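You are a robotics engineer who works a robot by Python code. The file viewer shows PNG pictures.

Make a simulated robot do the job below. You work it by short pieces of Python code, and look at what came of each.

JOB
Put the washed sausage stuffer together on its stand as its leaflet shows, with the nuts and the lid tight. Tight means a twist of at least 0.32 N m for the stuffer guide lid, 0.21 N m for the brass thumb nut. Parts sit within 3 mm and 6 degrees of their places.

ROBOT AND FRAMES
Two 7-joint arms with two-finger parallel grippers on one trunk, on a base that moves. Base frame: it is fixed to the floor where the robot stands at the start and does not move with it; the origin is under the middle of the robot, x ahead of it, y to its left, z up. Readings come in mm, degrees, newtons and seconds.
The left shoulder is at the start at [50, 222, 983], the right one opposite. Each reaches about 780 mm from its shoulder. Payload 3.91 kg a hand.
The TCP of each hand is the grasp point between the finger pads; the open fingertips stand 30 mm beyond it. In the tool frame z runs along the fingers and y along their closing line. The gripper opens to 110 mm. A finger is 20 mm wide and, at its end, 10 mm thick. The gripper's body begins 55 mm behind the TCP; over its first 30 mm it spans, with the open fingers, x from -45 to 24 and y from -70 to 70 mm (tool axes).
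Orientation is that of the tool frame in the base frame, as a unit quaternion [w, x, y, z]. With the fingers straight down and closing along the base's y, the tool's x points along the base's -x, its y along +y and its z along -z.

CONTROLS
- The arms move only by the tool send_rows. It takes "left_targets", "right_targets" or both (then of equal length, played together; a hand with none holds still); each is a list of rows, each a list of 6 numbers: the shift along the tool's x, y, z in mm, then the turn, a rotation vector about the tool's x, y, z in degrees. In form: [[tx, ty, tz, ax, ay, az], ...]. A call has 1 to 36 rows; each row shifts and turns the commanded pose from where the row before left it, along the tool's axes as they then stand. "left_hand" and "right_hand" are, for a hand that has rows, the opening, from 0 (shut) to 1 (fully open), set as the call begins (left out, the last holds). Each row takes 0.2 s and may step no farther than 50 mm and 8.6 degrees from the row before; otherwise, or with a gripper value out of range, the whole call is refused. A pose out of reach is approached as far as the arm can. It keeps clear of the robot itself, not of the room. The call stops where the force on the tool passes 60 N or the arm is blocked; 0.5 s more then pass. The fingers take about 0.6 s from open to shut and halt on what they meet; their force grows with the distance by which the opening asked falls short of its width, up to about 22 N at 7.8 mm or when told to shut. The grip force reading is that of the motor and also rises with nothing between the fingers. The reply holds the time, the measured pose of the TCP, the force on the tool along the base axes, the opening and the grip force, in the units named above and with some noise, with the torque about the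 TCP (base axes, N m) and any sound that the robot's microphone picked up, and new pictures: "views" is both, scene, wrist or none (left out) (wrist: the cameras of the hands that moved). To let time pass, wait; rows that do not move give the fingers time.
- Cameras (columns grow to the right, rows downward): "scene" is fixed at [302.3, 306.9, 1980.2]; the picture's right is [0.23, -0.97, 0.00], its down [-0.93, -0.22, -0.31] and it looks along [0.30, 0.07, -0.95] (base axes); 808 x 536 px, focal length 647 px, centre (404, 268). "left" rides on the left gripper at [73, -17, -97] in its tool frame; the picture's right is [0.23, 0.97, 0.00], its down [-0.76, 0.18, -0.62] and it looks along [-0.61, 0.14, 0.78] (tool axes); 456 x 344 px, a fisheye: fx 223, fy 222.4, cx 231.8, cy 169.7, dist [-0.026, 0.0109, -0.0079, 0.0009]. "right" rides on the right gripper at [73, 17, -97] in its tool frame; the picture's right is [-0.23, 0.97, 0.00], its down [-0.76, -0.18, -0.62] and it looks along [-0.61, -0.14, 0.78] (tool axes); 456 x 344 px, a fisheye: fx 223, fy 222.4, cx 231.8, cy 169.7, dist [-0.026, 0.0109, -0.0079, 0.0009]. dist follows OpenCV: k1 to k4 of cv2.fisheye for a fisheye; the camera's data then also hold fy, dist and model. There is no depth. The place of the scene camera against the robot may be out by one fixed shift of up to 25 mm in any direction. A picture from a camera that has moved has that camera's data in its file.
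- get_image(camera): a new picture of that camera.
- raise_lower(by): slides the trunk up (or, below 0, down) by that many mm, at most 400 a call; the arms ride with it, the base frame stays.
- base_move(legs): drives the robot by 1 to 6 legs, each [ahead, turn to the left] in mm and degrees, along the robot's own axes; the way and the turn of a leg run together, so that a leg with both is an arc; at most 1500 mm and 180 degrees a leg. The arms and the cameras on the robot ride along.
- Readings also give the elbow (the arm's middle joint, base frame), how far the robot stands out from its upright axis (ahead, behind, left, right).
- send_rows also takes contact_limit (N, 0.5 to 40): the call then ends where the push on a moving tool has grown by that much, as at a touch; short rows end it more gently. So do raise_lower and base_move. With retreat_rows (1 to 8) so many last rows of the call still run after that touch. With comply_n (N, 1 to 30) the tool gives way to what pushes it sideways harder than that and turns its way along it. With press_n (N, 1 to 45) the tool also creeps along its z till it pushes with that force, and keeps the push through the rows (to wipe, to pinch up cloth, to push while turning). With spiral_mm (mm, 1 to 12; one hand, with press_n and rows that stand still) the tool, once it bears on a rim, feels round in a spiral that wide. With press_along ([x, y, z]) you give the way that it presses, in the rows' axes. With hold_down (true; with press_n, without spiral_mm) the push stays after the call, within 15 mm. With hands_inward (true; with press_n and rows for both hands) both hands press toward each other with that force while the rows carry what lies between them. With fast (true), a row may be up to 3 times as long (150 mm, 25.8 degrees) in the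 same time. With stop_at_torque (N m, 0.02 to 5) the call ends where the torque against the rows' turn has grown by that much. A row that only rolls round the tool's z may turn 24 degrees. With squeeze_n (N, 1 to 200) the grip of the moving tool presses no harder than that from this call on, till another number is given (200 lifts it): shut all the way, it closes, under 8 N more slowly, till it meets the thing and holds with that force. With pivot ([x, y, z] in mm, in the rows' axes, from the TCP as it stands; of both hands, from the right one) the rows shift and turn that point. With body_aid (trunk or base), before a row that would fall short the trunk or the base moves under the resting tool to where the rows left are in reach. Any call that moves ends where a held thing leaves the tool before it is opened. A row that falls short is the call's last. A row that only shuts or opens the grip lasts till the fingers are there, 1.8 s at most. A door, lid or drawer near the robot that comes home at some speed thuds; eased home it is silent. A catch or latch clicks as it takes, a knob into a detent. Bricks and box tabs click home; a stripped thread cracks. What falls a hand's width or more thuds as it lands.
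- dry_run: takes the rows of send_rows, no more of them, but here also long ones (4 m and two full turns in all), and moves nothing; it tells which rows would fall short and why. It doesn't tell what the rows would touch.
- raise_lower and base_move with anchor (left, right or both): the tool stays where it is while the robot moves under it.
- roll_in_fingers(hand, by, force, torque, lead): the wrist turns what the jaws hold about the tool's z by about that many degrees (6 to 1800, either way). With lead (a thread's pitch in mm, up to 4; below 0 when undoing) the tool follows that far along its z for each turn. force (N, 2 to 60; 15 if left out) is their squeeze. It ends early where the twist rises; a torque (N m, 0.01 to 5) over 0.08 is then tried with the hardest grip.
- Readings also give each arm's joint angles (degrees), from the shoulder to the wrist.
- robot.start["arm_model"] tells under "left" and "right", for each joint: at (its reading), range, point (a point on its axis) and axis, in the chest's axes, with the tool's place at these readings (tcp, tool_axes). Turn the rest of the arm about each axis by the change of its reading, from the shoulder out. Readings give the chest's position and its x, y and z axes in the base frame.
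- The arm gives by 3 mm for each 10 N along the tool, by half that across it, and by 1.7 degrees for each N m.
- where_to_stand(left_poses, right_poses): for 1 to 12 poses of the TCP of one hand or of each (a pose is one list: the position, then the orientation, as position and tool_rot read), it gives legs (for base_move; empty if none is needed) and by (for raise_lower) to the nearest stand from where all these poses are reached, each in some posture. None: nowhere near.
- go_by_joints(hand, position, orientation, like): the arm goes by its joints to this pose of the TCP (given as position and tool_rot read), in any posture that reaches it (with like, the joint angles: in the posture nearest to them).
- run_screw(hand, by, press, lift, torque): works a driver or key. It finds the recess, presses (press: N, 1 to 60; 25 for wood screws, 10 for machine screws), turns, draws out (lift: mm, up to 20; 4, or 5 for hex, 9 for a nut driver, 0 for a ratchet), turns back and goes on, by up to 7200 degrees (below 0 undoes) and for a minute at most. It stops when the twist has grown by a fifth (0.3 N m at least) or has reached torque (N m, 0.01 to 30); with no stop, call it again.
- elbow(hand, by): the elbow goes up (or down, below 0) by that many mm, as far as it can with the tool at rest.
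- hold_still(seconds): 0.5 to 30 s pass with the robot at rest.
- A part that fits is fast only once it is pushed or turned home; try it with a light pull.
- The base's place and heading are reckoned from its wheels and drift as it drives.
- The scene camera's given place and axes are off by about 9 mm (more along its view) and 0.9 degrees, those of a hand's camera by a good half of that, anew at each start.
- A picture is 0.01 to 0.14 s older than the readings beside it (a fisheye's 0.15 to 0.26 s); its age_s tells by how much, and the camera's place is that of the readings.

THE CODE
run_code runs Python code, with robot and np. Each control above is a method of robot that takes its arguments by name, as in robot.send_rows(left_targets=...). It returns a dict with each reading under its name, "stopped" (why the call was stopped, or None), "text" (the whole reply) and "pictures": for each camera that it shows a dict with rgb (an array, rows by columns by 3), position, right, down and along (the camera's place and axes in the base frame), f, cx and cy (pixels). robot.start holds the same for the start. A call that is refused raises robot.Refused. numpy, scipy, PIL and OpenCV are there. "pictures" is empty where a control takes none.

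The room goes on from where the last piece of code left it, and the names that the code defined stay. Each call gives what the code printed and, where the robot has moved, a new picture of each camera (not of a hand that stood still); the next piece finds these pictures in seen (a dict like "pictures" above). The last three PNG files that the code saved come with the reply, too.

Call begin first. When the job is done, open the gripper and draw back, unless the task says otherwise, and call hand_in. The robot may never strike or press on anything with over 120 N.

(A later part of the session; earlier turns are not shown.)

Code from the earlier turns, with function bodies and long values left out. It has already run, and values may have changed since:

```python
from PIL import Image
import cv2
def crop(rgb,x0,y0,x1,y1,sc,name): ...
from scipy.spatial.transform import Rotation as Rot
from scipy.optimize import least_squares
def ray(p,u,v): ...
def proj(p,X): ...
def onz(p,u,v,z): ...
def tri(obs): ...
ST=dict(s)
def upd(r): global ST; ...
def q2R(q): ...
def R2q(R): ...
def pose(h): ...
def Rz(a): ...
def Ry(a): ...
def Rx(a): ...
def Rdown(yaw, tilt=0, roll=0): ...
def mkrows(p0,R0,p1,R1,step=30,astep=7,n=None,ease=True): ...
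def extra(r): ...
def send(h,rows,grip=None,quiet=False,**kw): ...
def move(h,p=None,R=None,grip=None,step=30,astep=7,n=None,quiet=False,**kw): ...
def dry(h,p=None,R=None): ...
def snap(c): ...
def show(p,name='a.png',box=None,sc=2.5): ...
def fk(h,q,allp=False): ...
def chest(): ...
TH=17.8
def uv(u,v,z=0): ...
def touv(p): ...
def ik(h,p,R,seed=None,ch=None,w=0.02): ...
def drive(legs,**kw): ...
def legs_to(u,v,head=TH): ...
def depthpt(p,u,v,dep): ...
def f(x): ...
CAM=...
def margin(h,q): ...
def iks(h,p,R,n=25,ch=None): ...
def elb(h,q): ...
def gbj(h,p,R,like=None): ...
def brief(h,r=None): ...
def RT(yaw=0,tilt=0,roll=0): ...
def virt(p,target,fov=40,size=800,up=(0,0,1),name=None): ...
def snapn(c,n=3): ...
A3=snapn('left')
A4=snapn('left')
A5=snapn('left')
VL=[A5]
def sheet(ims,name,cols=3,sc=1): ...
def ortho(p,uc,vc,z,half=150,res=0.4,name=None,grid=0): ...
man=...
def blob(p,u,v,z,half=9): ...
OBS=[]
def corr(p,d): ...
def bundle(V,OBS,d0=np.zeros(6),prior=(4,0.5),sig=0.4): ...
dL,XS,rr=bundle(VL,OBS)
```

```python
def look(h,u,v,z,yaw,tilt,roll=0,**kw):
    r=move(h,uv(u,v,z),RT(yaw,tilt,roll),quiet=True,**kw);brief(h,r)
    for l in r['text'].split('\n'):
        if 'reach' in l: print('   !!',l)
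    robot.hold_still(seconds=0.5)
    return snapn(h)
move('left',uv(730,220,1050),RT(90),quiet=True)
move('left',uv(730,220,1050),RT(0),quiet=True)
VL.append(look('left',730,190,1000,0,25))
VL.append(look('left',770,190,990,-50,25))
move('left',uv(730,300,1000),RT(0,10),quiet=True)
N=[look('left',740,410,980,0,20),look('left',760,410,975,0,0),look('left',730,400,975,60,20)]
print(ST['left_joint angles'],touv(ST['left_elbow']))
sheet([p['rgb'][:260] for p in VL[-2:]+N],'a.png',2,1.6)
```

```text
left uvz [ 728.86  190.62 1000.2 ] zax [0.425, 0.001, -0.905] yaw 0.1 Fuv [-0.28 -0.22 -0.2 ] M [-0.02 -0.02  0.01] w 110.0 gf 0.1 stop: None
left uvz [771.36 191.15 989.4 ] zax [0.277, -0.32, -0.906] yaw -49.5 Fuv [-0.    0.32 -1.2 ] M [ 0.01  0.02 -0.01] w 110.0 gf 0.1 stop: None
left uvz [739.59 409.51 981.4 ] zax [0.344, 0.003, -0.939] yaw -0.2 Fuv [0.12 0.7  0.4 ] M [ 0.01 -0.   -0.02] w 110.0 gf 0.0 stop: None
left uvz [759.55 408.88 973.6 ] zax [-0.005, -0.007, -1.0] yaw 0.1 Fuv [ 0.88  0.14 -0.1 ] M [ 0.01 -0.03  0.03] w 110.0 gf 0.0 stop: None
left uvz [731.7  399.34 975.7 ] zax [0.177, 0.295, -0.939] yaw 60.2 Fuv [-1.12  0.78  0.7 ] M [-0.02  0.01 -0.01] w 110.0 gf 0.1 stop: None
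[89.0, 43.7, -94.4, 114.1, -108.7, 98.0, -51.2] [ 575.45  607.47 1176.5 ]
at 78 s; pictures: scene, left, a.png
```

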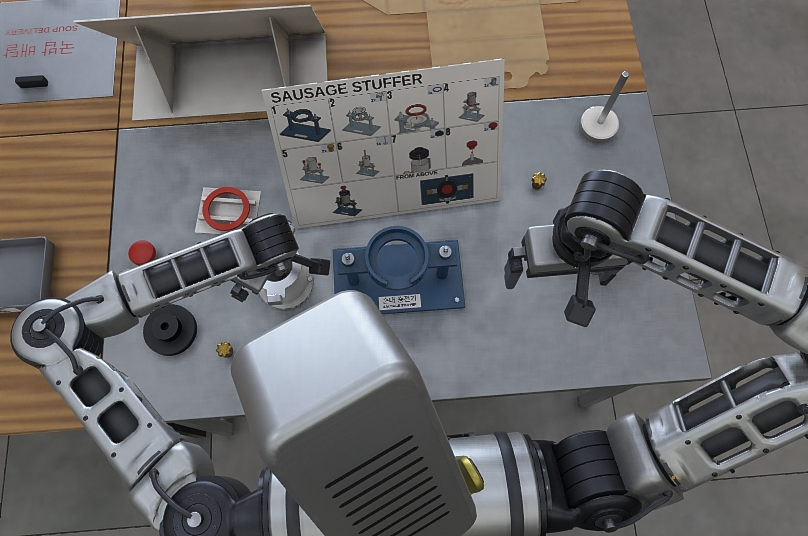

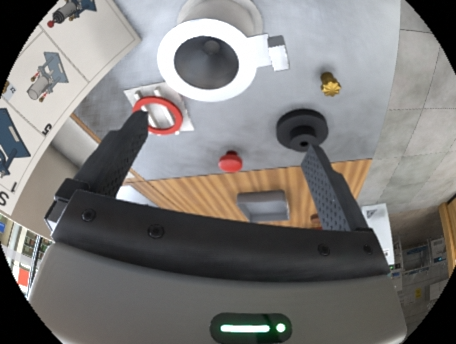

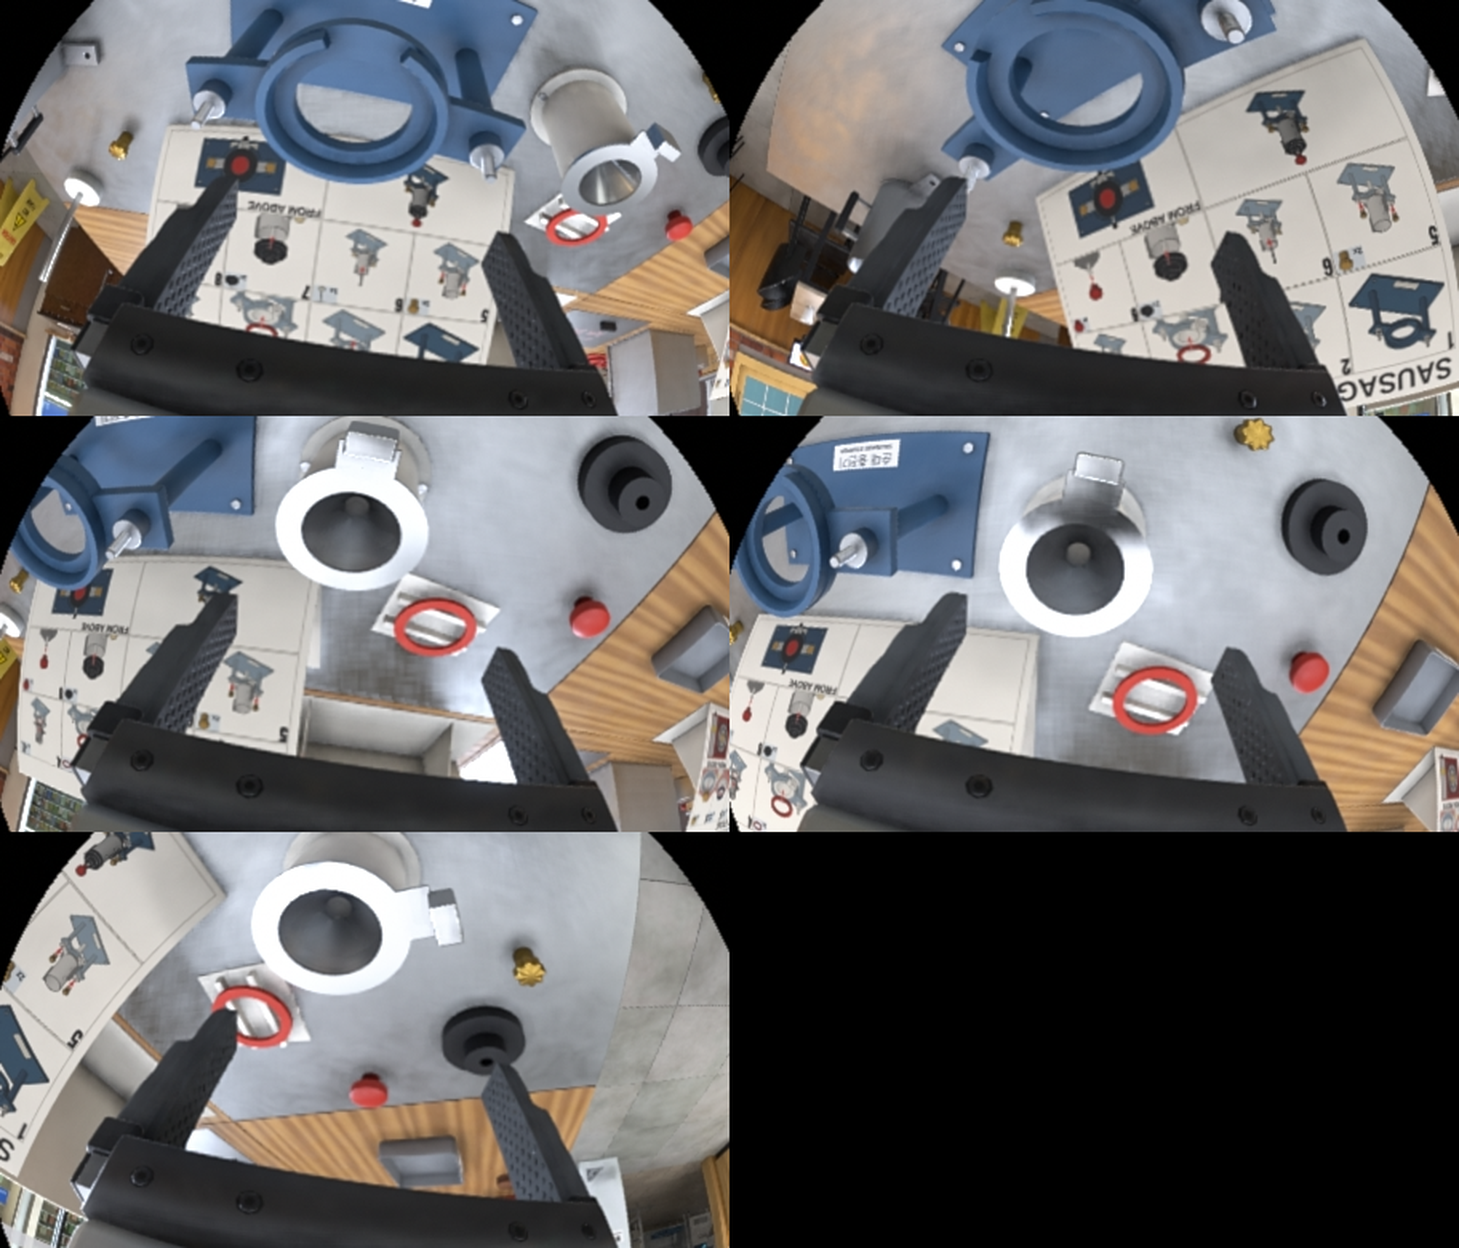

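```python
VL+=N[:2]
for i,ks in {8:['FL'],9:['FR'],10:['BL'],11:['FL','BL','BR']}.items():
    for k in ks:
        u,v,z=touv(XS[k]);u,v=blob(VL[i],u,v,z);OBS.append((i,k,proj(VL[i],uv(u,v,z))))
dL,XS,rr=bundle(VL,OBS)
from scipy.ndimage import map_coordinates,gaussian_filter1d
def circ_pts(c,r,ang,nrm=None):
    a=np.radians(np.array(ang,float));e=np.c_[np.cos(a),np.sin(a),0*a]
    if nrm is not None:
        e=e.copy();e[:,2]=-(e[:,0]*nrm[0]+e[:,1]*nrm[1])
    return (np.array(c)+np.array(r)[...,None]*e)@Rz(TH).T if np.ndim(r) else (np.array(c)+r*e)@Rz(TH).T
def edges(p,c,r,angs,w=3.0,pol=0,chan=None,thr=6):
    img=p['rgb'].astype(float); g=img.mean(2) if chan is None else chan(img)
    out=[];rs=np.arange(-w,w+.01,0.15)
    for a in angs:
        prof=0
        ok=True
        for da in(-1.5,0,1.5):
            px=proj(p,circ_pts(c,r+rs,np.full(len(rs),a+da)))
            if px[:,0].min()<2 or px[:,1].min()<2 or px[:,0].max()>g.shape[1]-3 or px[:,1].max()>g.shape[0]-3: ok=False;break
            prof=prof+map_coordinates(g,[px[:,1],px[:,0]],order=1)/3
        if not ok: continue
        d=gaussian_filter1d(prof,3,order=1)/0.15
        d=np.abs(d) if pol==0 else d*pol
        j=np.argmax(d)
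        if j<3 or j>len(rs)-4 or d[j]<thr: continue
        out.append(proj(p,circ_pts(c,r+rs[j],[a])))
    return np.array(out).reshape(-1,2)
def onz_many(p,px,z): return np.array([onz(p,a,b,z) for a,b in px])
def fitcirc(V,c,r,angs=np.arange(0,360,6),w=3,pol=0,chan=None,thr=4,fixz=False,fixr=False,it=3,verbose=True):
    c=np.array(c,float)
    for k in range(it):
        O=[];D=[];I=[]
        for i,p in enumerate(V):
            for px in edges(p,c,r,angs,w if k==0 else min(w,2.2),pol,chan,thr):
                o,d=ray(p,*px);O.append(touv(o));D.append(touv(d));I.append(i)
        O=np.array(O);D=np.array(D);I=np.array(I);z0=c[2];r0=r
        def f(x):
            z=z0 if fixz else x[2];rr=r0 if fixr else x[3]
            X=O+D*((z-O[:,2])/D[:,2])[:,None];return np.hypot(X[:,0]-x[0],X[:,1]-x[1])-rr
        s_=least_squares(f,np.r_[c,r],loss='cauchy',f_scale=0.4);c=s_.x[:3].copy();r=s_.x[3]
    if verbose: print('circle',c,'r %.2f'%r,'n',len(O),'mad %.2f'%np.median(np.abs(s_.fun)))
    return c,r
def draw(v,X,col=(0,255,0),closed=False,dots=False):
    px=np.atleast_2d(proj(v,X))
    if dots:
        for a in px: cv2.circle(v['rgb'],(int(round(a[0])),int(round(a[1]))),1,col,-1)
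    else: cv2.polylines(v['rgb'],[np.round(px*16).astype(np.int32)],closed,col,1,cv2.LINE_AA,4)
VLc=[corr(p,dL) for p in VL];Nc=[corr(p,dL) for p in N]
sheet([ortho(p,755,175,892,(70,110),0.3,grid=10) for p in (VLc[0],VLc[6],VLc[8],VLc[4])],'a.png',2)
sheet([ortho(p,745,395,875,(75,60),0.25,grid=10) for p in Nc],'b.png',3)
```

```text
delta [ 0.84  0.92 -1.63 -0.17  0.22  0.15] sd [0.37 1.13 1.11 0.14 0.09 0.1 ] rms px 0.363375513806385
BL [809.24 285.47 771.51] [0.34 0.3  1.43]
BR [811.83  65.5  772.06] [0.56 0.6  1.98]
FL [698.37 284.14 771.2 ] [0.4  0.43 1.42]
FR [700.73  63.94 771.56] [0.48 0.72 1.57]
sL [754.14 260.6  899.07] [0.41 0.56 2.32]
sR [756.56  89.23 900.59] [0.32 0.46 2.26]
tL [754.33 260.27 919.45] [0.37 0.53 2.19]
tR [755.95  89.12 917.45] [0.31 0.51 2.24]
at 78 s; pictures: a.png, b.png
```

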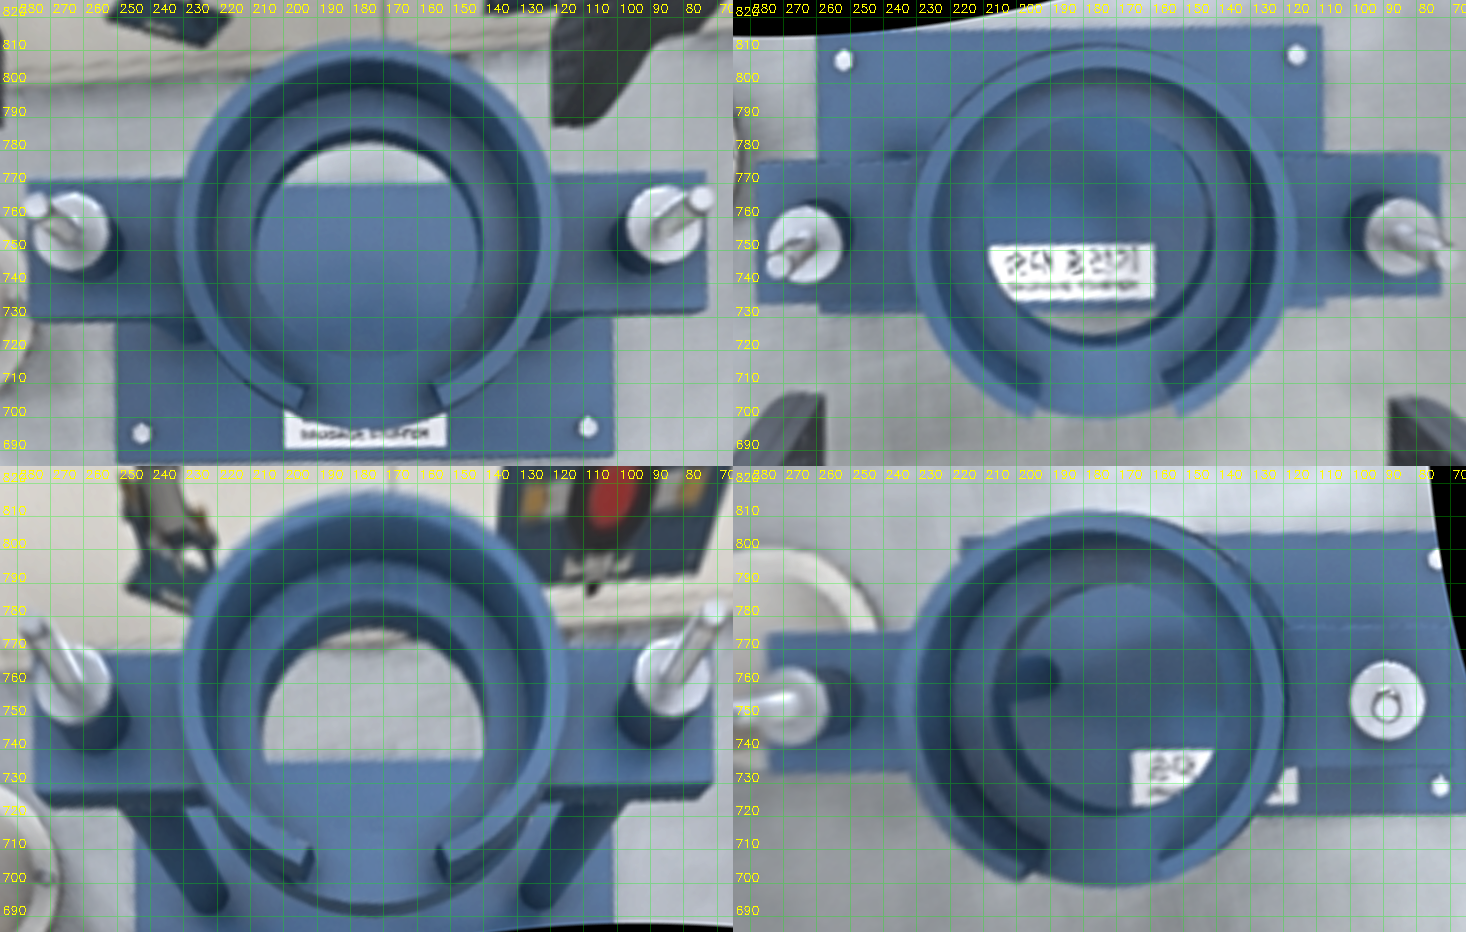

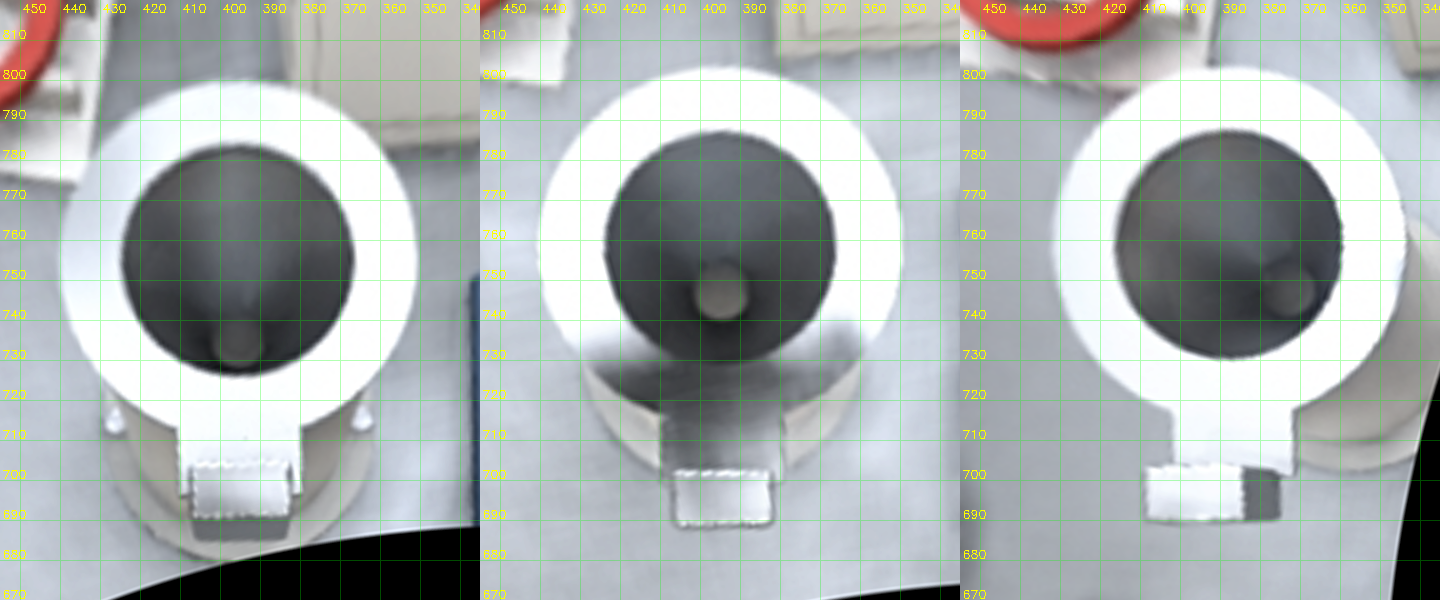

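```python
angs=np.r_[np.arange(-140,141,5)]
print('ring inner top');ri=fitcirc(VLc[:10],[755.3,175,897],48,angs,w=2.5,pol=1,thr=2)
print('ring outer top');ro=fitcirc(VLc[:10],[755.3,175,897],54,angs,w=2.5,pol=0,thr=3)
print('hole');rh=fitcirc(VLc[:10],[755.3,175,882],34,np.arange(0,360,5),w=2.5,pol=1,thr=3)
for k in('sL','sR'): fitcirc(VLc[:10],touv(XS[k]),11,np.arange(0,360,15),w=2,pol=-1)
NV=Nc+[VLc[0],VLc[2],VLc[6],VLc[8]]
print('noz in');ni=fitcirc(NV,[759.5,394.5,880],28.5,angs,w=4,pol=1)
print('noz out');no=fitcirc(NV,ni[0],44,angs,w=3,pol=-1)
def opx(p,uc,vc,z,half,res,x,y):
    hu,hv=(half,half) if np.isscalar(half) else half
    return (p,*proj(p,uv(uc+hu-y*res,vc+hv-x*res,z)))
g=lambda i,x,y:opx(Nc[i],745,395,875,(75,60),0.25,x-480*i,y)
for nm,o in dict(backL=[g(0,193,464),g(1,676,472),g(2,1146,465)],backR=[g(0,289,462),g(1,771,471),g(2,1242,464)],frontL=[g(0,193,517),g(1,676,526),g(2,1146,520)],frontR=[g(0,290,515),g(1,772,524),g(2,1243,519)],lowR=[g(0,288,539),g(2,1281,519)],tabR=[g(0,301,493),g(2,1294,474)]).items():
    X,e=tri(o);print(nm,touv(X),e)
```

```text
ring inner top
circle [754.99 174.68 898.12] r 50.09 n 570 mad 0.29
ring outer top
circle [754.89 174.7  898.14] r 55.97 n 539 mad 0.38
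hole
circle [754.99 174.72 885.92] r 35.96 n 477 mad 0.41
circle [754.25 260.57 899.1 ] r 10.85 n 218 mad 0.40
circle [756.07  88.81 898.95] r 10.78 n 221 mad 0.35
noz in
circle [761.81 395.19 864.96] r 30.56 n 397 mad 0.24
noz out
circle [762.39 395.13 863.91] r 47.56 n 368 mad 0.54
backL [702.62 406.16 878.55] [0.34 0.99 0.92]
backR [702.92 382.72 878.67] [0.32 1.01 0.85]
frontL [689.34 406.1  878.9 ] [0.42 0.96 0.74]
frontR [689.75 382.46 878.9 ] [0.41 0.85 0.58]
lowR [689.92 381.89 858.45] [0.01 0.01]
tabR [702.36 378.3  858.63] [0.09 0.09]
at 78 s; pictures: none, as the robot has not moved
```

```python
G=[look('left',830,500,960,0,10)]
G.append(look('left',800,560,950,30,10))
G.append(look('left',690,560,950,0,0))
G.append(look('left',640,560,900,20,15))
sheet([p['rgb'][:260] for p in G],'a.png',2,1.6)
move('left',uv(680,520,1000),RT(45),quiet=True)
move('left',uv(808,175,1000),RT(90),grip=0,quiet=True)
move('left',uv(808,175,942),RT(90))
pc=snapn('left')
r=move('left',uv(808,175,920),RT(90),n=22,contact_limit=3)
r=upd(robot.hold_still(seconds=0.6));brief('left',r)
move('left',uv(808,175,960),RT(90))
```

```text
left uvz [831.12 500.6  960.5 ] zax [0.173, 0.007, -0.985] yaw 0.0 Fuv [-0.56 -0.45  0.4 ] M [-0.02  0.04  0.01] w 110.0 gf 0.0 stop: None
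left uvz [798.65 559.44 950.1 ] zax [0.154, 0.082, -0.985] yaw 29.8 Fuv [ 0.04 -0.54 -0.4 ] M [ 0.01 -0.01 -0.01] w 110.0 gf 0.1 stop: None
left uvz [690.92 560.52 948.1 ] zax [0.001, 0.004, -1.0] yaw 0.0 Fuv [-0.07  0.44 -1.  ] M [0.   0.01 0.05] w 110.0 gf 0.1 stop: None
left uvz [638.14 560.66 900.3 ] zax [0.238, 0.082, -0.968] yaw 20.1 Fuv [-0.38 -0.19  0.3 ] M [ 0.03 -0.01 -0.01] w 110.0 gf 0.1 stop: None
  | left joints allow a turn about the tool's z of: [140.0, -200.0]
left uvz [809.83 175.23 942.2 ] zax [0.0, 0.003, -1.0] yaw 89.7 Fuv [-0.16  0.16  0.4 ] M [-0.03 -0.01 -0.03] w 0.2 gf 17.6 stop: None
  | left joints allow a turn about the tool's z of: [140.0, -200.0]
  | stopped in row 18 (left hand): the force on the tool changed by as much as was asked; the commanded pose now lies on the row's line, as far along as the tool got
left uvz [808.25 175.52 927.7 ] zax [-0.001, -0.006, -1.0] yaw 89.6 Fuv [-0.54 -0.04  0.8 ] M [-0.01 -0.01  0.02] w 0.2 gf 17.1 stop: stopped in row 18 (left hand): the force on the tool changed by as much as was asked; the commanded pose now lies on the row's line, as far along as the tool got
left uvz [808.25 175.52 927.7 ] zax [-0.003, -0.007, -1.0] yaw 89.6 Fuv [ 0.57  0.13 -0.2 ] M [0.01 0.04 0.01] w 0.2 gf 17.4 stop: None
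  | left joints allow a turn about the tool's z of: [140.0, -200.0]
left uvz [807.88 174.7  960.  ] zax [0.0, 0.0, -1.0] yaw 90.2 Fuv [-0.04  0.54 -0.7 ] M [-0.01  0.   -0.01] w 0.2 gf 17.2 stop: None
at 100 s; pictures: scene, left, a.png
```

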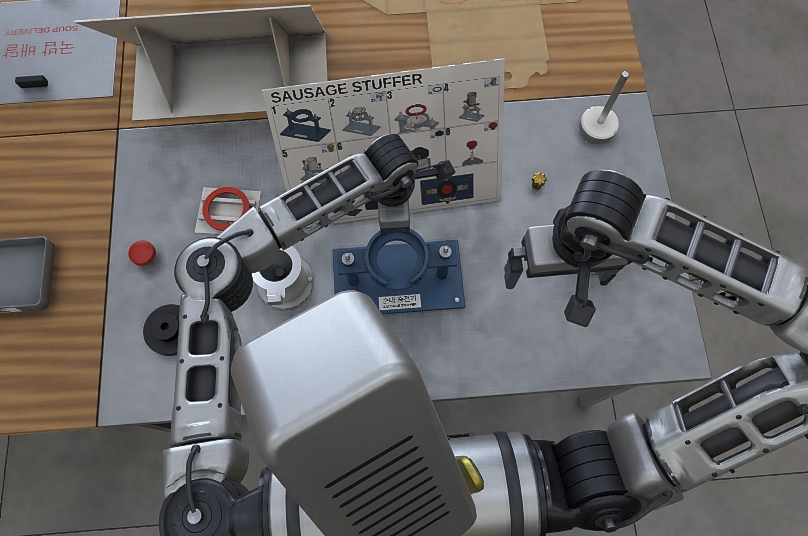

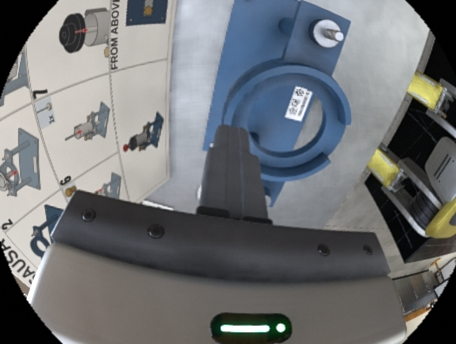

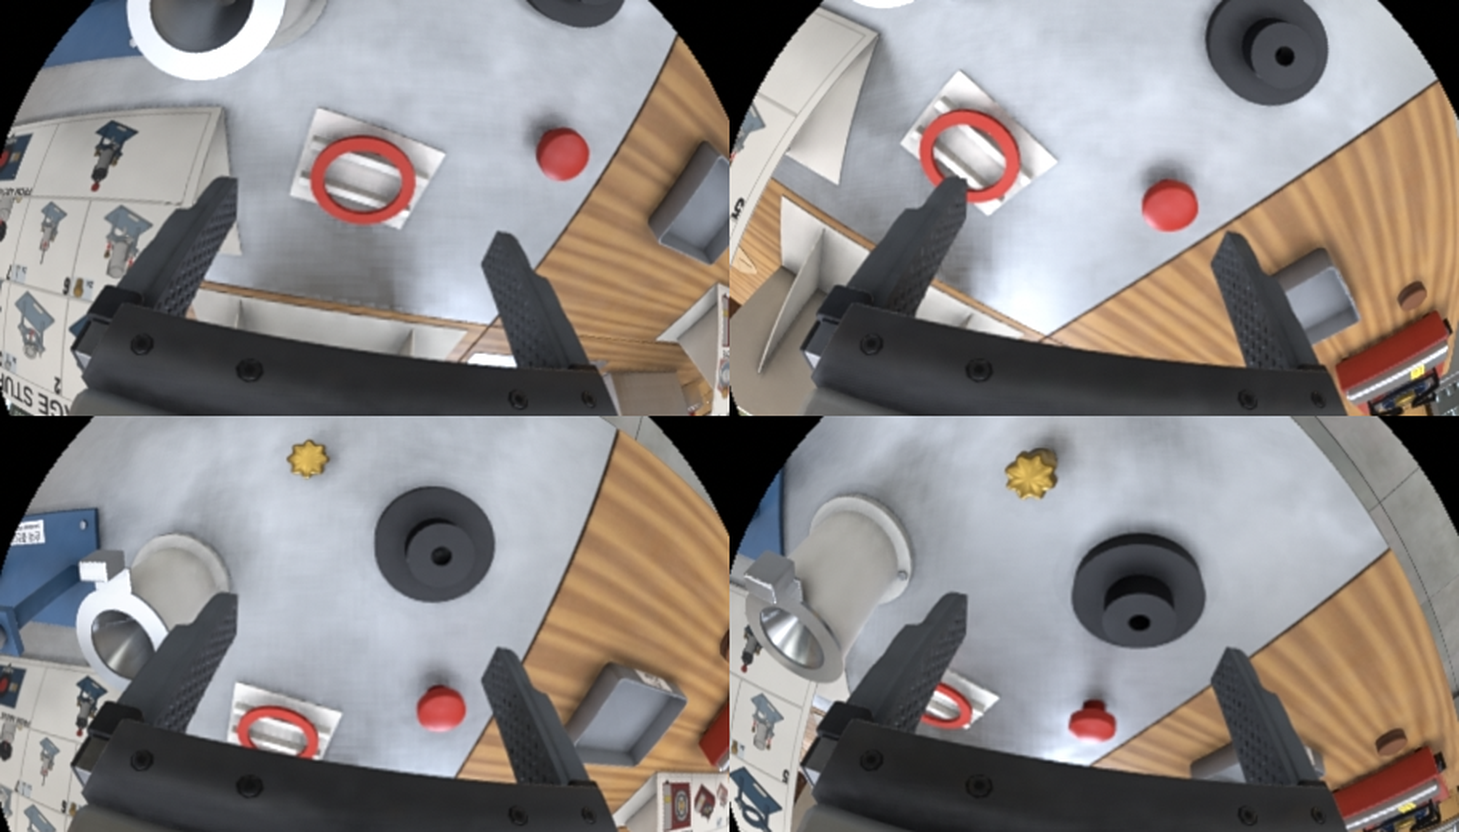

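```python
for i in range(8):
    r=upd(robot.hold_still(seconds=0.5));print(r['time_s'],touv(r['left_position']),r['left_tool_rot'],touv(r['chest position']))
def settle(h,p,R,tol=0.4,n=3,grip=None):
    for i in range(n):
        ps=[];Rs=[]
        for j in range(2):
            upd(robot.hold_still(seconds=0.5));a,b=pose(h);ps.append(a);Rs.append(b)
        a=np.mean(ps,0);b=Rot.from_matrix(Rs).mean().as_matrix()
        ang=np.degrees(Rot.from_matrix(b.T@R).magnitude())
        if np.linalg.norm(a-p)<tol and ang<0.3: break
        send(h,mkrows(a,b,np.array(p),R,n=max(1,int(np.ceil(np.linalg.norm(a-p)/10)))),grip,quiet=True)
    brief(h)
def go(h,u,v,z,R,grip=None,fine=True,**kw):
    r=move(h,uv(u,v,z),R,grip=grip,quiet=True,**kw)
    bad=False
    for l in r['text'].split('\n'):
        if 'reach' in l or 'sound' in l or 'heard' in l: print('   !!',l);bad=bad or 'reach' in l
    if r['stopped'] or bad: raise RuntimeError('stopped: %s'%r['text'])
    if fine: settle(h,uv(u,v,z),R)
    return r
def cam(h,n=3):
    return corr(snapn(h,n),DC[h])
DC={'left':dL,'right':np.zeros(6)}
go('left',760,300,990,RT(90.8),grip=0.35,fine=False)
go('left',696.1,394.3,925,RT(90.8))
p=cam('left');NV.append(p)
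v=virt(p,uv(720,394,870),60,(1000,800))
pp,RR=pose('left');w=ST['left_grip_width']/2
for sg in(-1,1): draw(v,[pp+RR@np.array([a,sg*b,30]) for a,b in[(-10,w),(10,w),(10,w+10),(-10,w+10)]],closed=True)
draw(v,circ_pts(ni[0],ni[1],np.arange(0,360,5)),closed=True)
draw(v,[uv(702.8,406.1,878.7),uv(702.9,382.6,878.7),uv(689.7,382.5,878.7),uv(689.4,406.1,878.7)],(255,0,0),closed=True)
Image.fromarray(v['rgb']).save('a.png')
```

```text
100.7 [807.97 174.67 960.2 ] [0.0, 0.809, -0.588, 0.0] [ 308.92  184.29 1182.1 ]
101.2 [807.94 174.57 960.1 ] [0.0, 0.809, -0.588, 0.0] [ 308.92  184.29 1182.1 ]
101.7 [807.85 174.6  960.1 ] [0.0, 0.809, -0.588, 0.0] [ 308.92  184.29 1182.1 ]
102.2 [807.85 174.6  960.1 ] [0.0, 0.809, -0.588, 0.0] [ 308.92  184.29 1182.1 ]
102.8 [807.85 174.6  960.1 ] [0.0, 0.809, -0.588, 0.0] [ 308.92  184.29 1182.1 ]
103.3 [807.85 174.6  960.1 ] [0.0, 0.809, -0.588, 0.0] [ 308.92  184.29 1182.1 ]
103.8 [807.85 174.6  960.1 ] [0.0, 0.809, -0.588, 0.0] [ 308.92  184.29 1182.1 ]
104.3 [807.85 174.6  960.1 ] [0.0, 0.809, -0.588, 0.0] [ 308.92  184.29 1182.1 ]
left uvz [696.79 393.95 925.7 ] zax [-0.002, 0.003, -1.0] yaw 90.6 Fuv [ 0.32 -0.31 -0.3 ] M [ 0.02 -0.01 -0.01] w 38.1 gf 0.1 stop: None
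at 113 s; pictures: scene, left, a.png
```

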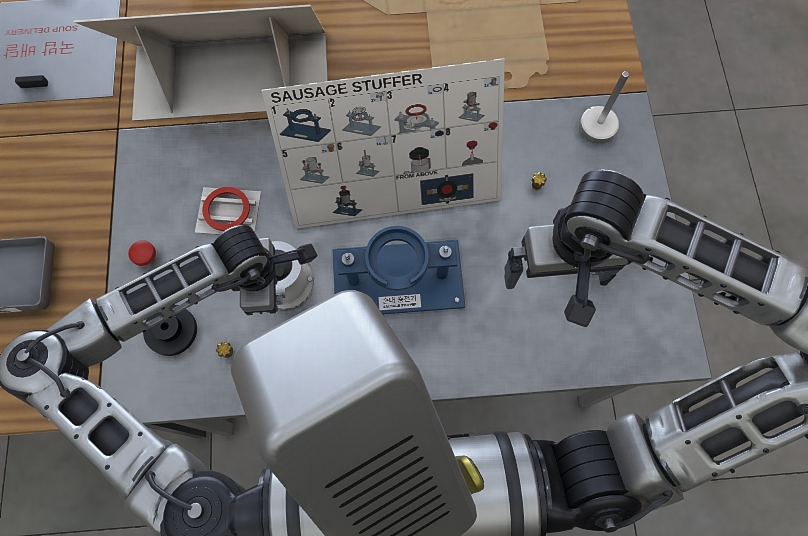

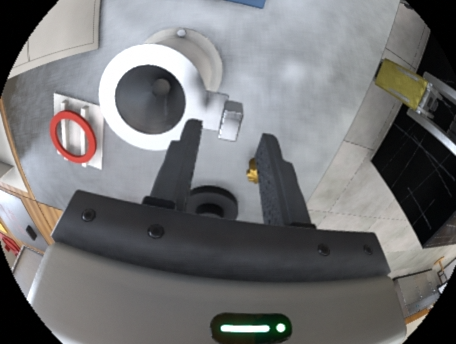

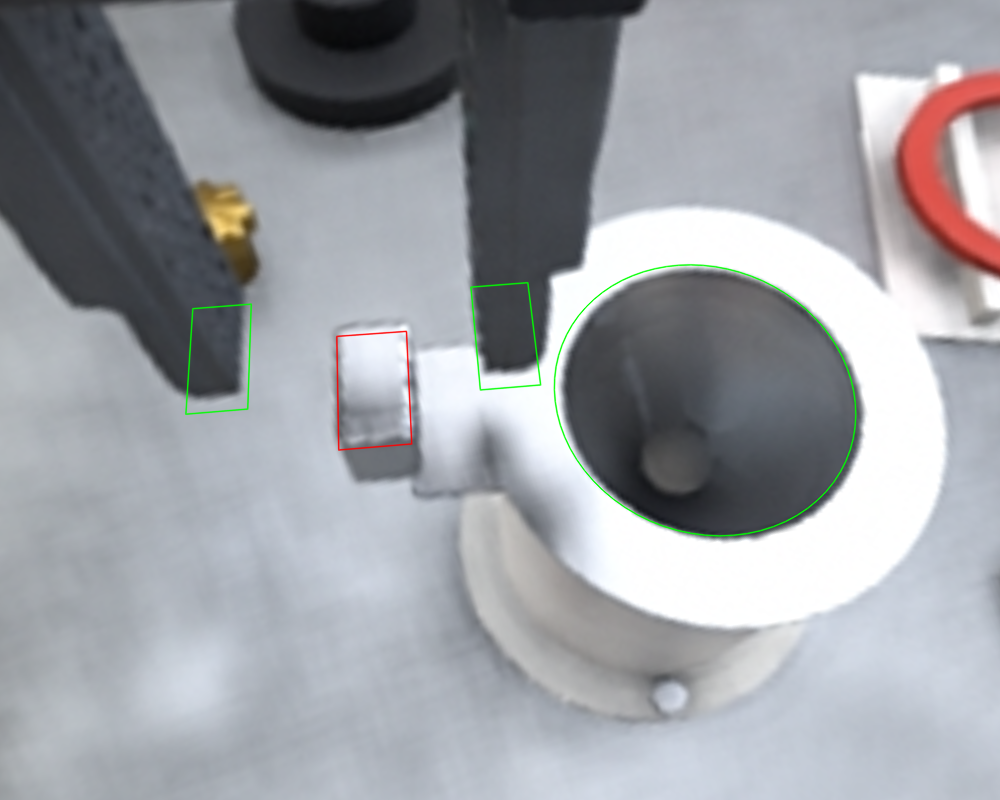

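```python
go('left',696.1,394.3,905,RT(90.8),grip=0.24)
r=move('left',uv(696.1,394.3,895.6),RT(90.8),n=8,contact_limit=3)
F0=upd(robot.hold_still(seconds=1));brief('left')
r=send('left',[[0]*6]*5,grip=0,squeeze_n=12)
r=send('left',[[0]*6]*3,grip=0,squeeze_n=200)
p=cam('left');GP=pose('left')
virt(p,uv(720,394,870),60,(1000,800),name='a.png');
```

```text
left uvz [696.39 395.66 904.1 ] zax [0.002, -0.006, -1.0] yaw 91.0 Fuv [-0.73  0.66  0.1 ] M [ 0.02  0.03 -0.03] w 25.8 gf 0.0 stop: None
  | left joints allow a turn about the tool's z of: [140.0, -200.0]
left uvz [697.96 393.37 896.  ] zax [0.002, -0.006, -1.0] yaw 90.8 Fuv [-0.1   0.35 -0.1 ] M [-0.01 -0.01 -0.01] w 25.8 gf 0.1 stop: None
left uvz [697.96 393.37 896.1 ] zax [0.002, -0.006, -1.0] yaw 90.8 Fuv [0.38 0.19 0.7 ] M [-0.    0.03 -0.01] w 25.8 gf 0.1 stop: None
  | left joints allow a turn about the tool's z of: [140.0, -200.0]
left uvz [698.55 391.92 895.8 ] zax [0.0, 0.003, -1.0] yaw 91.0 Fuv [-0.18 -0.57  0.3 ] M [-0.04  0.02 -0.02] w 13.8 gf 10.3 stop: None
  | left joints allow a turn about the tool's z of: [140.0, -200.0]
left uvz [698.55 391.92 895.8 ] zax [0.0, 0.003, -1.0] yaw 91.0 Fuv [0.28 0.86 0.9 ] M [0.08 0.02 0.01] w 13.3 gf 21.6 stop: None
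at 124 s; pictures: scene, left, a.png
```

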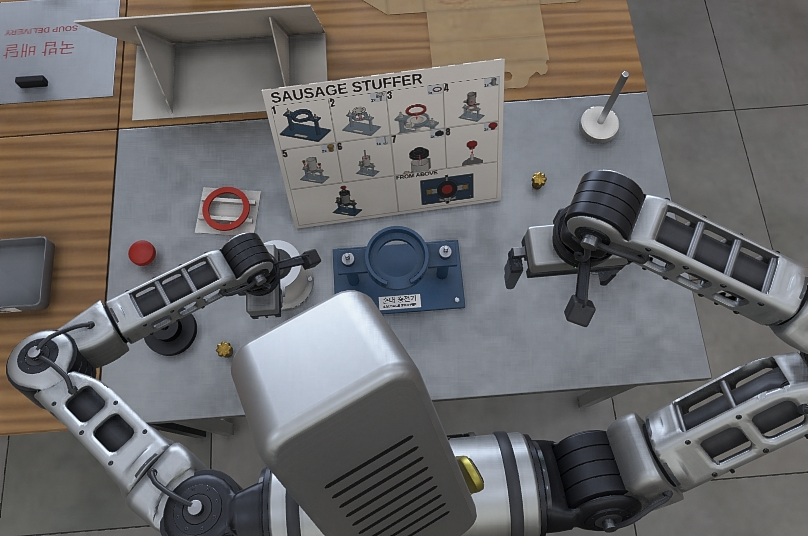

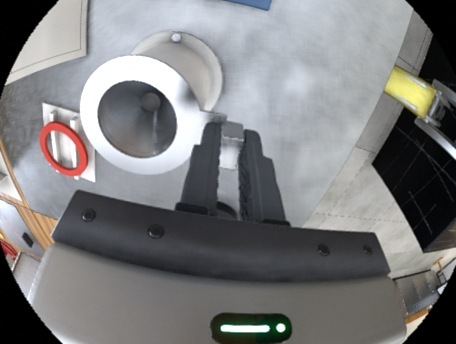

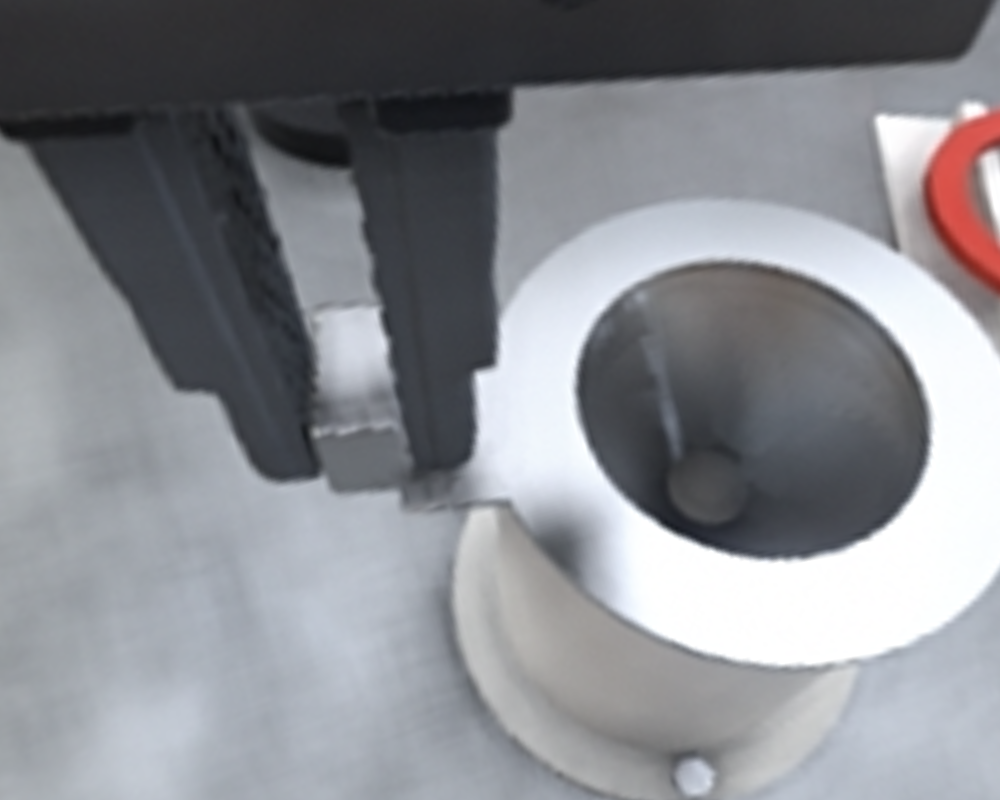

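```python
def inhand_circle(h,p,ct,r,angs,**kw):
    # fit a circle given in tool coords (ct), assuming tool z is vertical
    pp,RR=pose(h);c=touv(pp+RR@np.array(ct));c2,r2=fitcirc([p],c,r,angs,**kw);return RR.T@(uv(*c2)-pp),r2
p0=p
c0,r0=fitcirc([p0],[764,395,864.7],30.3,np.arange(0,360,5),w=4,pol=1,fixz=True)
pp,RR=pose('left');NT=RR.T@(uv(*c0)-pp);print('nozzle in tool',NT)
r=move('left',pp+[0,0,12],n=6);brief('left',upd(robot.hold_still(seconds=1)))
p=cam('left');print(inhand_circle('left',p,NT,r0,np.arange(0,360,5),w=4,pol=1,fixz=True))
r=move('left',pp+[0,0,190],step=20)
for i in range(6):
    r=send('left',[[0]*6]*3,quiet=True);print(r['time_s'],touv(r['left_position']),r['left_tool_rot'],touv(r['chest position']),r['left_ft_force'])
p=cam('left');print(inhand_circle('left',p,NT,r0,np.arange(0,360,5),w=4,pol=1,fixz=True))
show(p,'a.png',(60,0,330,240),3.5)
```

```text
circle [764.09 395.32 864.72] r 30.55 n 72 mad 0.06
nozzle in tool [ -2.17 -65.58  31.12]
  | left joints allow a turn about the tool's z of: [140.0, -200.0]
left uvz [698.25 393.28 908.5 ] zax [-0.001, 0.002, -1.0] yaw 91.0 Fuv [-0.12 -0.38 -1.7 ] M [0.04 0.05 0.01] w 13.3 gf 22.2 stop: None
left uvz [698.09 393.12 908.5 ] zax [-0.001, 0.002, -1.0] yaw 91.0 Fuv [ 0.01 -0.63 -1.  ] M [0.03 0.05 0.  ] w 13.3 gf 22.1 stop: None
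circle [764.7  395.73 877.21] r 30.49 n 72 mad 0.06
(array([ -1.39, -66.68,  31.21]), np.float64(30.488050009435597))
  | left joints allow a turn about the tool's z of: [140.0, -200.0]
left uvz [ 697.94  392.64 1085.1 ] zax [-0.001, 0.002, -1.0] yaw 91.0 Fuv [ 0.54 -0.28 -1.1 ] M [-0.01  0.04 -0.02] w 13.3 gf 21.9 stop: None
129.4 [ 698.    392.51 1084.7 ] [0.0, 0.813, -0.582, -0.001] [ 309.02  184.57 1183.1 ] [0.2, -0.2, -1.6]
130.1 [ 698.    392.51 1084.6 ] [0.0, 0.813, -0.582, -0.001] [ 309.02  184.57 1183.1 ] [-1.3, -0.8, -1.7]
130.8 [ 698.03  392.61 1084.7 ] [0.0, 0.813, -0.582, -0.001] [ 309.02  184.57 1183.1 ] [0.0, 0.4, -1.3]
131.5 [ 698.03  392.61 1084.7 ] [0.0, 0.813, -0.582, -0.001] [ 309.02  184.57 1183.1 ] [0.5, -0.6, -1.0]
132.2 [ 698.    392.51 1084.7 ] [0.0, 0.813, -0.582, -0.001] [ 309.02  184.57 1183.1 ] [0.0, 0.6, -1.0]
132.9 [ 698.    392.51 1084.7 ] [0.0, 0.813, -0.582, -0.001] [ 309.02  184.57 1183.1 ] [-0.1, 0.4, -1.3]
Traceback (most recent call last):
  File "code23", line 13, in <module>
    p=cam('left');print(inhand_circle('left',p,NT,r0,np.arange(0,360,5),w=4,pol=1,fixz=True))
                        ~~~~~~~~~~~~~^^^^^^^^^^^^^^^^^^^^^^^^^^^^^^^^^^^^^^^^^^^^^^^^^^^^^^^
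  File "code23", line 4, in inhand_circle
    pp,RR=pose(h);c=touv(pp+RR@np.array(ct));c2,r2=fitcirc([p],c,r,angs,**kw);return RR.T@(uv(*c2)-pp),r2
                                                   ~~~~~~~^^^^^^^^^^^^^^^^^^^
  File "code18", line 42, in fitcirc
    s_=least_squares(f,np.r_[c,r],loss='cauchy',f_scale=0.4);c=s_.x[:3].copy();r=s_.x[3]
  File "code18", line 41, in f
    X=O+D*((z-O[:,2])/D[:,2])[:,None];return np.hypot(X[:,0]-x[0],X[:,1]-x[1])-rr
              ~^^^^^
IndexError: too many indices for array: array is 1-dimensional, but 2 were indexed
at 133 s; pictures: scene, left
```

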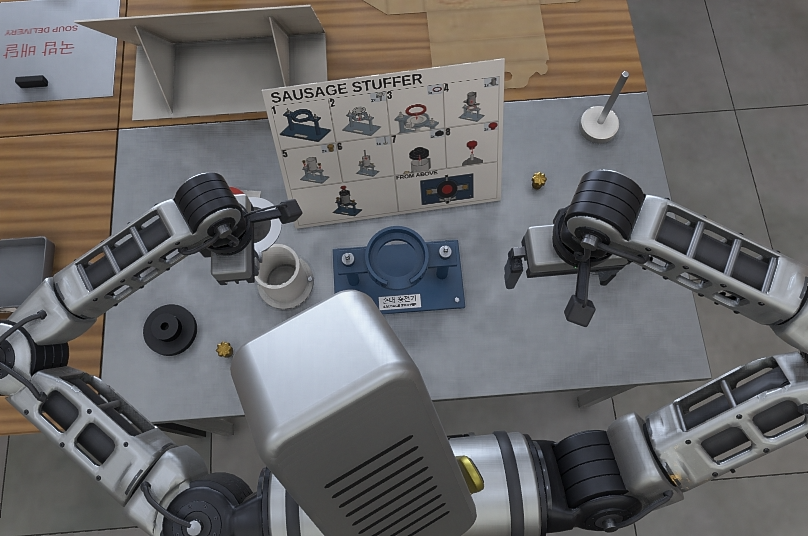

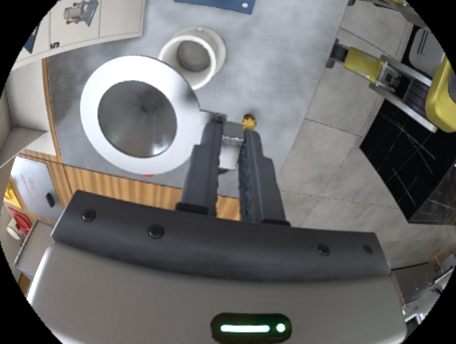

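```python
def fitcirc(V,c,r,angs=np.arange(0,360,6),w=3,pol=0,chan=None,thr=4,fixz=False,fixr=False,it=3,verbose=True):
    c=np.array(c,float)
    for k in range(it):
        O=[];D=[];I=[]
        for i,p in enumerate(V):
            for px in edges(p,c,r,angs,w if k==0 else min(w,2.2),pol,chan,thr):
                o,d=ray(p,*px);O.append(touv(o));D.append(touv(d));I.append(i)
        if len(O)<5: print('no edges');return c,r
        O=np.array(O);D=np.array(D);I=np.array(I);c0=np.r_[c,r]
        fr=np.array([True,True,not fixz,not fixr])
        def f(y):
            x=c0.copy();x[fr]=y
            X=O+D*((x[2]-O[:,2])/D[:,2])[:,None];return np.hypot(X[:,0]-x[0],X[:,1]-x[1])-x[3]
        s_=least_squares(f,c0[fr],loss='cauchy',f_scale=0.4);c0[fr]=s_.x;c=c0[:3].copy();r=c0[3]
    if verbose: print('circle',c,'r %.2f'%r,'n',len(O),'mad %.2f'%np.median(np.abs(s_.fun)))
    return c,r
r=robot.get_image(camera='left');print(r.keys())
CT={}
for h in('left','right'):
    L=[]
    for i in range(6):
        r=robot.get_image(camera=h);pp_=r['pictures'][h]
        if h+'_position' not in r: r=robot.hold_still(seconds=0.5)
        a=np.array(r[h+'_position']);b=q2R(r[h+'_tool_rot'])
        L.append(np.r_[b.T@(pp_['position']-a),b.T@pp_['right'],b.T@pp_['down'],b.T@pp_['along']])
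    L=np.array(L);print(h,L.mean(0).round(4).tolist(),L.std(0).round(4).tolist());CT[h]=L.mean(0)
```

```text
dict_keys(['stopped', 'text', 'taken', 'pictures'])
left [73.398, -16.6749, -95.839, 0.2268, 0.9739, -0.001, -0.7625, 0.1769, -0.6224, -0.606, 0.1419, 0.7827] [0.0353, 0.012, 0.0, 0.0, 0.0, 0.0, 0.0, 0.0, 0.0, 0.0, 0.0, 0.0]
right [74.1551, 18.9511, -97.4604, -0.2278, 0.9737, -0.0005, -0.7616, -0.1785, -0.623, -0.6067, -0.1415, 0.7822] [0.0, 0.0, 0.0, 0.0, 0.0, 0.0, 0.0, 0.0, 0.0, 0.0, 0.0, 0.0]
at 139 s; pictures: scene
```

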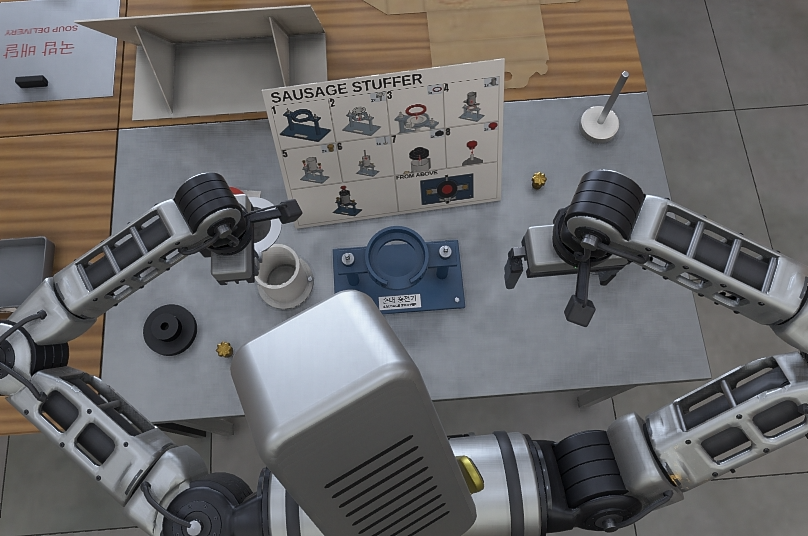

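```python
def campose(h,p):
    M=np.array([p['right'],p['down'],p['along']]).T
    Mt=CT[h][3:].reshape(3,3).T
    R=M@np.linalg.inv(Mt);U_,_,Vt=np.linalg.svd(R);R=U_@Vt
    return np.array(p['position'])-R@CAM[h]['p'],R
for row in [[5,0,0],[-5,0,0],[0,5,0],[0,-5,0],[0,0,5],[0,0,-5],[1,0,0],[-1,0,0],[0,1,0],[0,-1,0],[20,0,0],[-20,0,0]]:
    r=send('left',[row+[0,0,0]],quiet=True,views='wrist');a,b=campose('left',r['pictures']['left'])
    a2,b2=campose('left',snap('left'))
    print(row,touv(r['left_position']),touv(a),touv(a2),touv(r['chest position']),np.degrees(Rot.from_matrix(RT(90.8).T@b2).as_rotvec()))
```

```text
[5, 0, 0] [ 697.75  386.5  1083.9 ] [ 698.28  387.64 1085.32] [ 698.28  387.64 1085.32] [ 309.08  184.45 1183.1 ] [-0.02 -0.17 -0.12]
[-5, 0, 0] [ 698.43  393.85 1085.5 ] [ 698.7   393.2  1085.07] [ 698.7   393.2  1085.07] [ 308.89  184.82 1183.2 ] [ 0.   -0.13 -0.16]
[0, 5, 0] [ 692.41  392.1  1084.4 ] [ 692.72  392.18 1085.61] [ 692.72  392.18 1085.61] [ 309.02  184.57 1183.2 ] [-0.07 -0.15 -0.13]
[0, -5, 0] [ 698.65  391.26 1083.5 ] [ 698.51  390.3  1083.22] [ 698.51  390.3  1083.22] [ 309.21  184.51 1183.1 ] [-0.03 -0.17 -0.1 ]
[0, 0, 5] [ 696.29  392.75 1079.6 ] [ 696.63  393.02 1079.67] [ 696.63  393.02 1079.67] [ 308.92  184.6  1183.2 ] [-0.08 -0.12 -0.07]
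[0, 0, -5] [ 698.25  390.65 1085.7 ] [ 698.22  391.58 1085.88] [ 698.22  391.58 1085.88] [ 308.92  184.6  1183.1 ] [-0.13 -0.11 -0.14]
[1, 0, 0] [ 698.25  390.33 1084.9 ] [ 697.26  391.03 1084.67] [ 697.26  391.03 1084.67] [ 309.02  184.57 1183.1 ] [ 0.01 -0.22 -0.23]
[-1, 0, 0] [ 698.    389.57 1085.5 ] [ 697.53  391.16 1086.21] [ 697.53  391.16 1086.21] [ 309.02  184.57 1183.1 ] [-0.   -0.16 -0.23]
[0, 1, 0] [ 696.2   392.46 1085.7 ] [ 696.39  391.48 1084.98] [ 696.39  391.48 1084.98] [ 308.92  184.6  1183.1 ] [-0.05 -0.21 -0.21]
[0, -1, 0] [ 697.47  391.84 1085.8 ] [ 697.36  391.9  1085.45] [ 697.36  391.9  1085.45] [ 309.02  184.57 1183.2 ] [-0.1  -0.18 -0.24]
[20, 0, 0] [ 697.42  371.38 1085.6 ] [ 697.03  372.02 1085.02] [ 697.03  372.02 1085.02] [ 308.95  184.7  1183.1 ] [-0.13 -0.22 -0.22]
[-20, 0, 0] [ 699.09  391.64 1084.6 ] [ 697.27  390.54 1084.06] [ 697.27  390.54 1084.06] [ 308.98  184.48 1183.2 ] [-0.12 -0.01 -0.17]
at 146 s; pictures: scene
```

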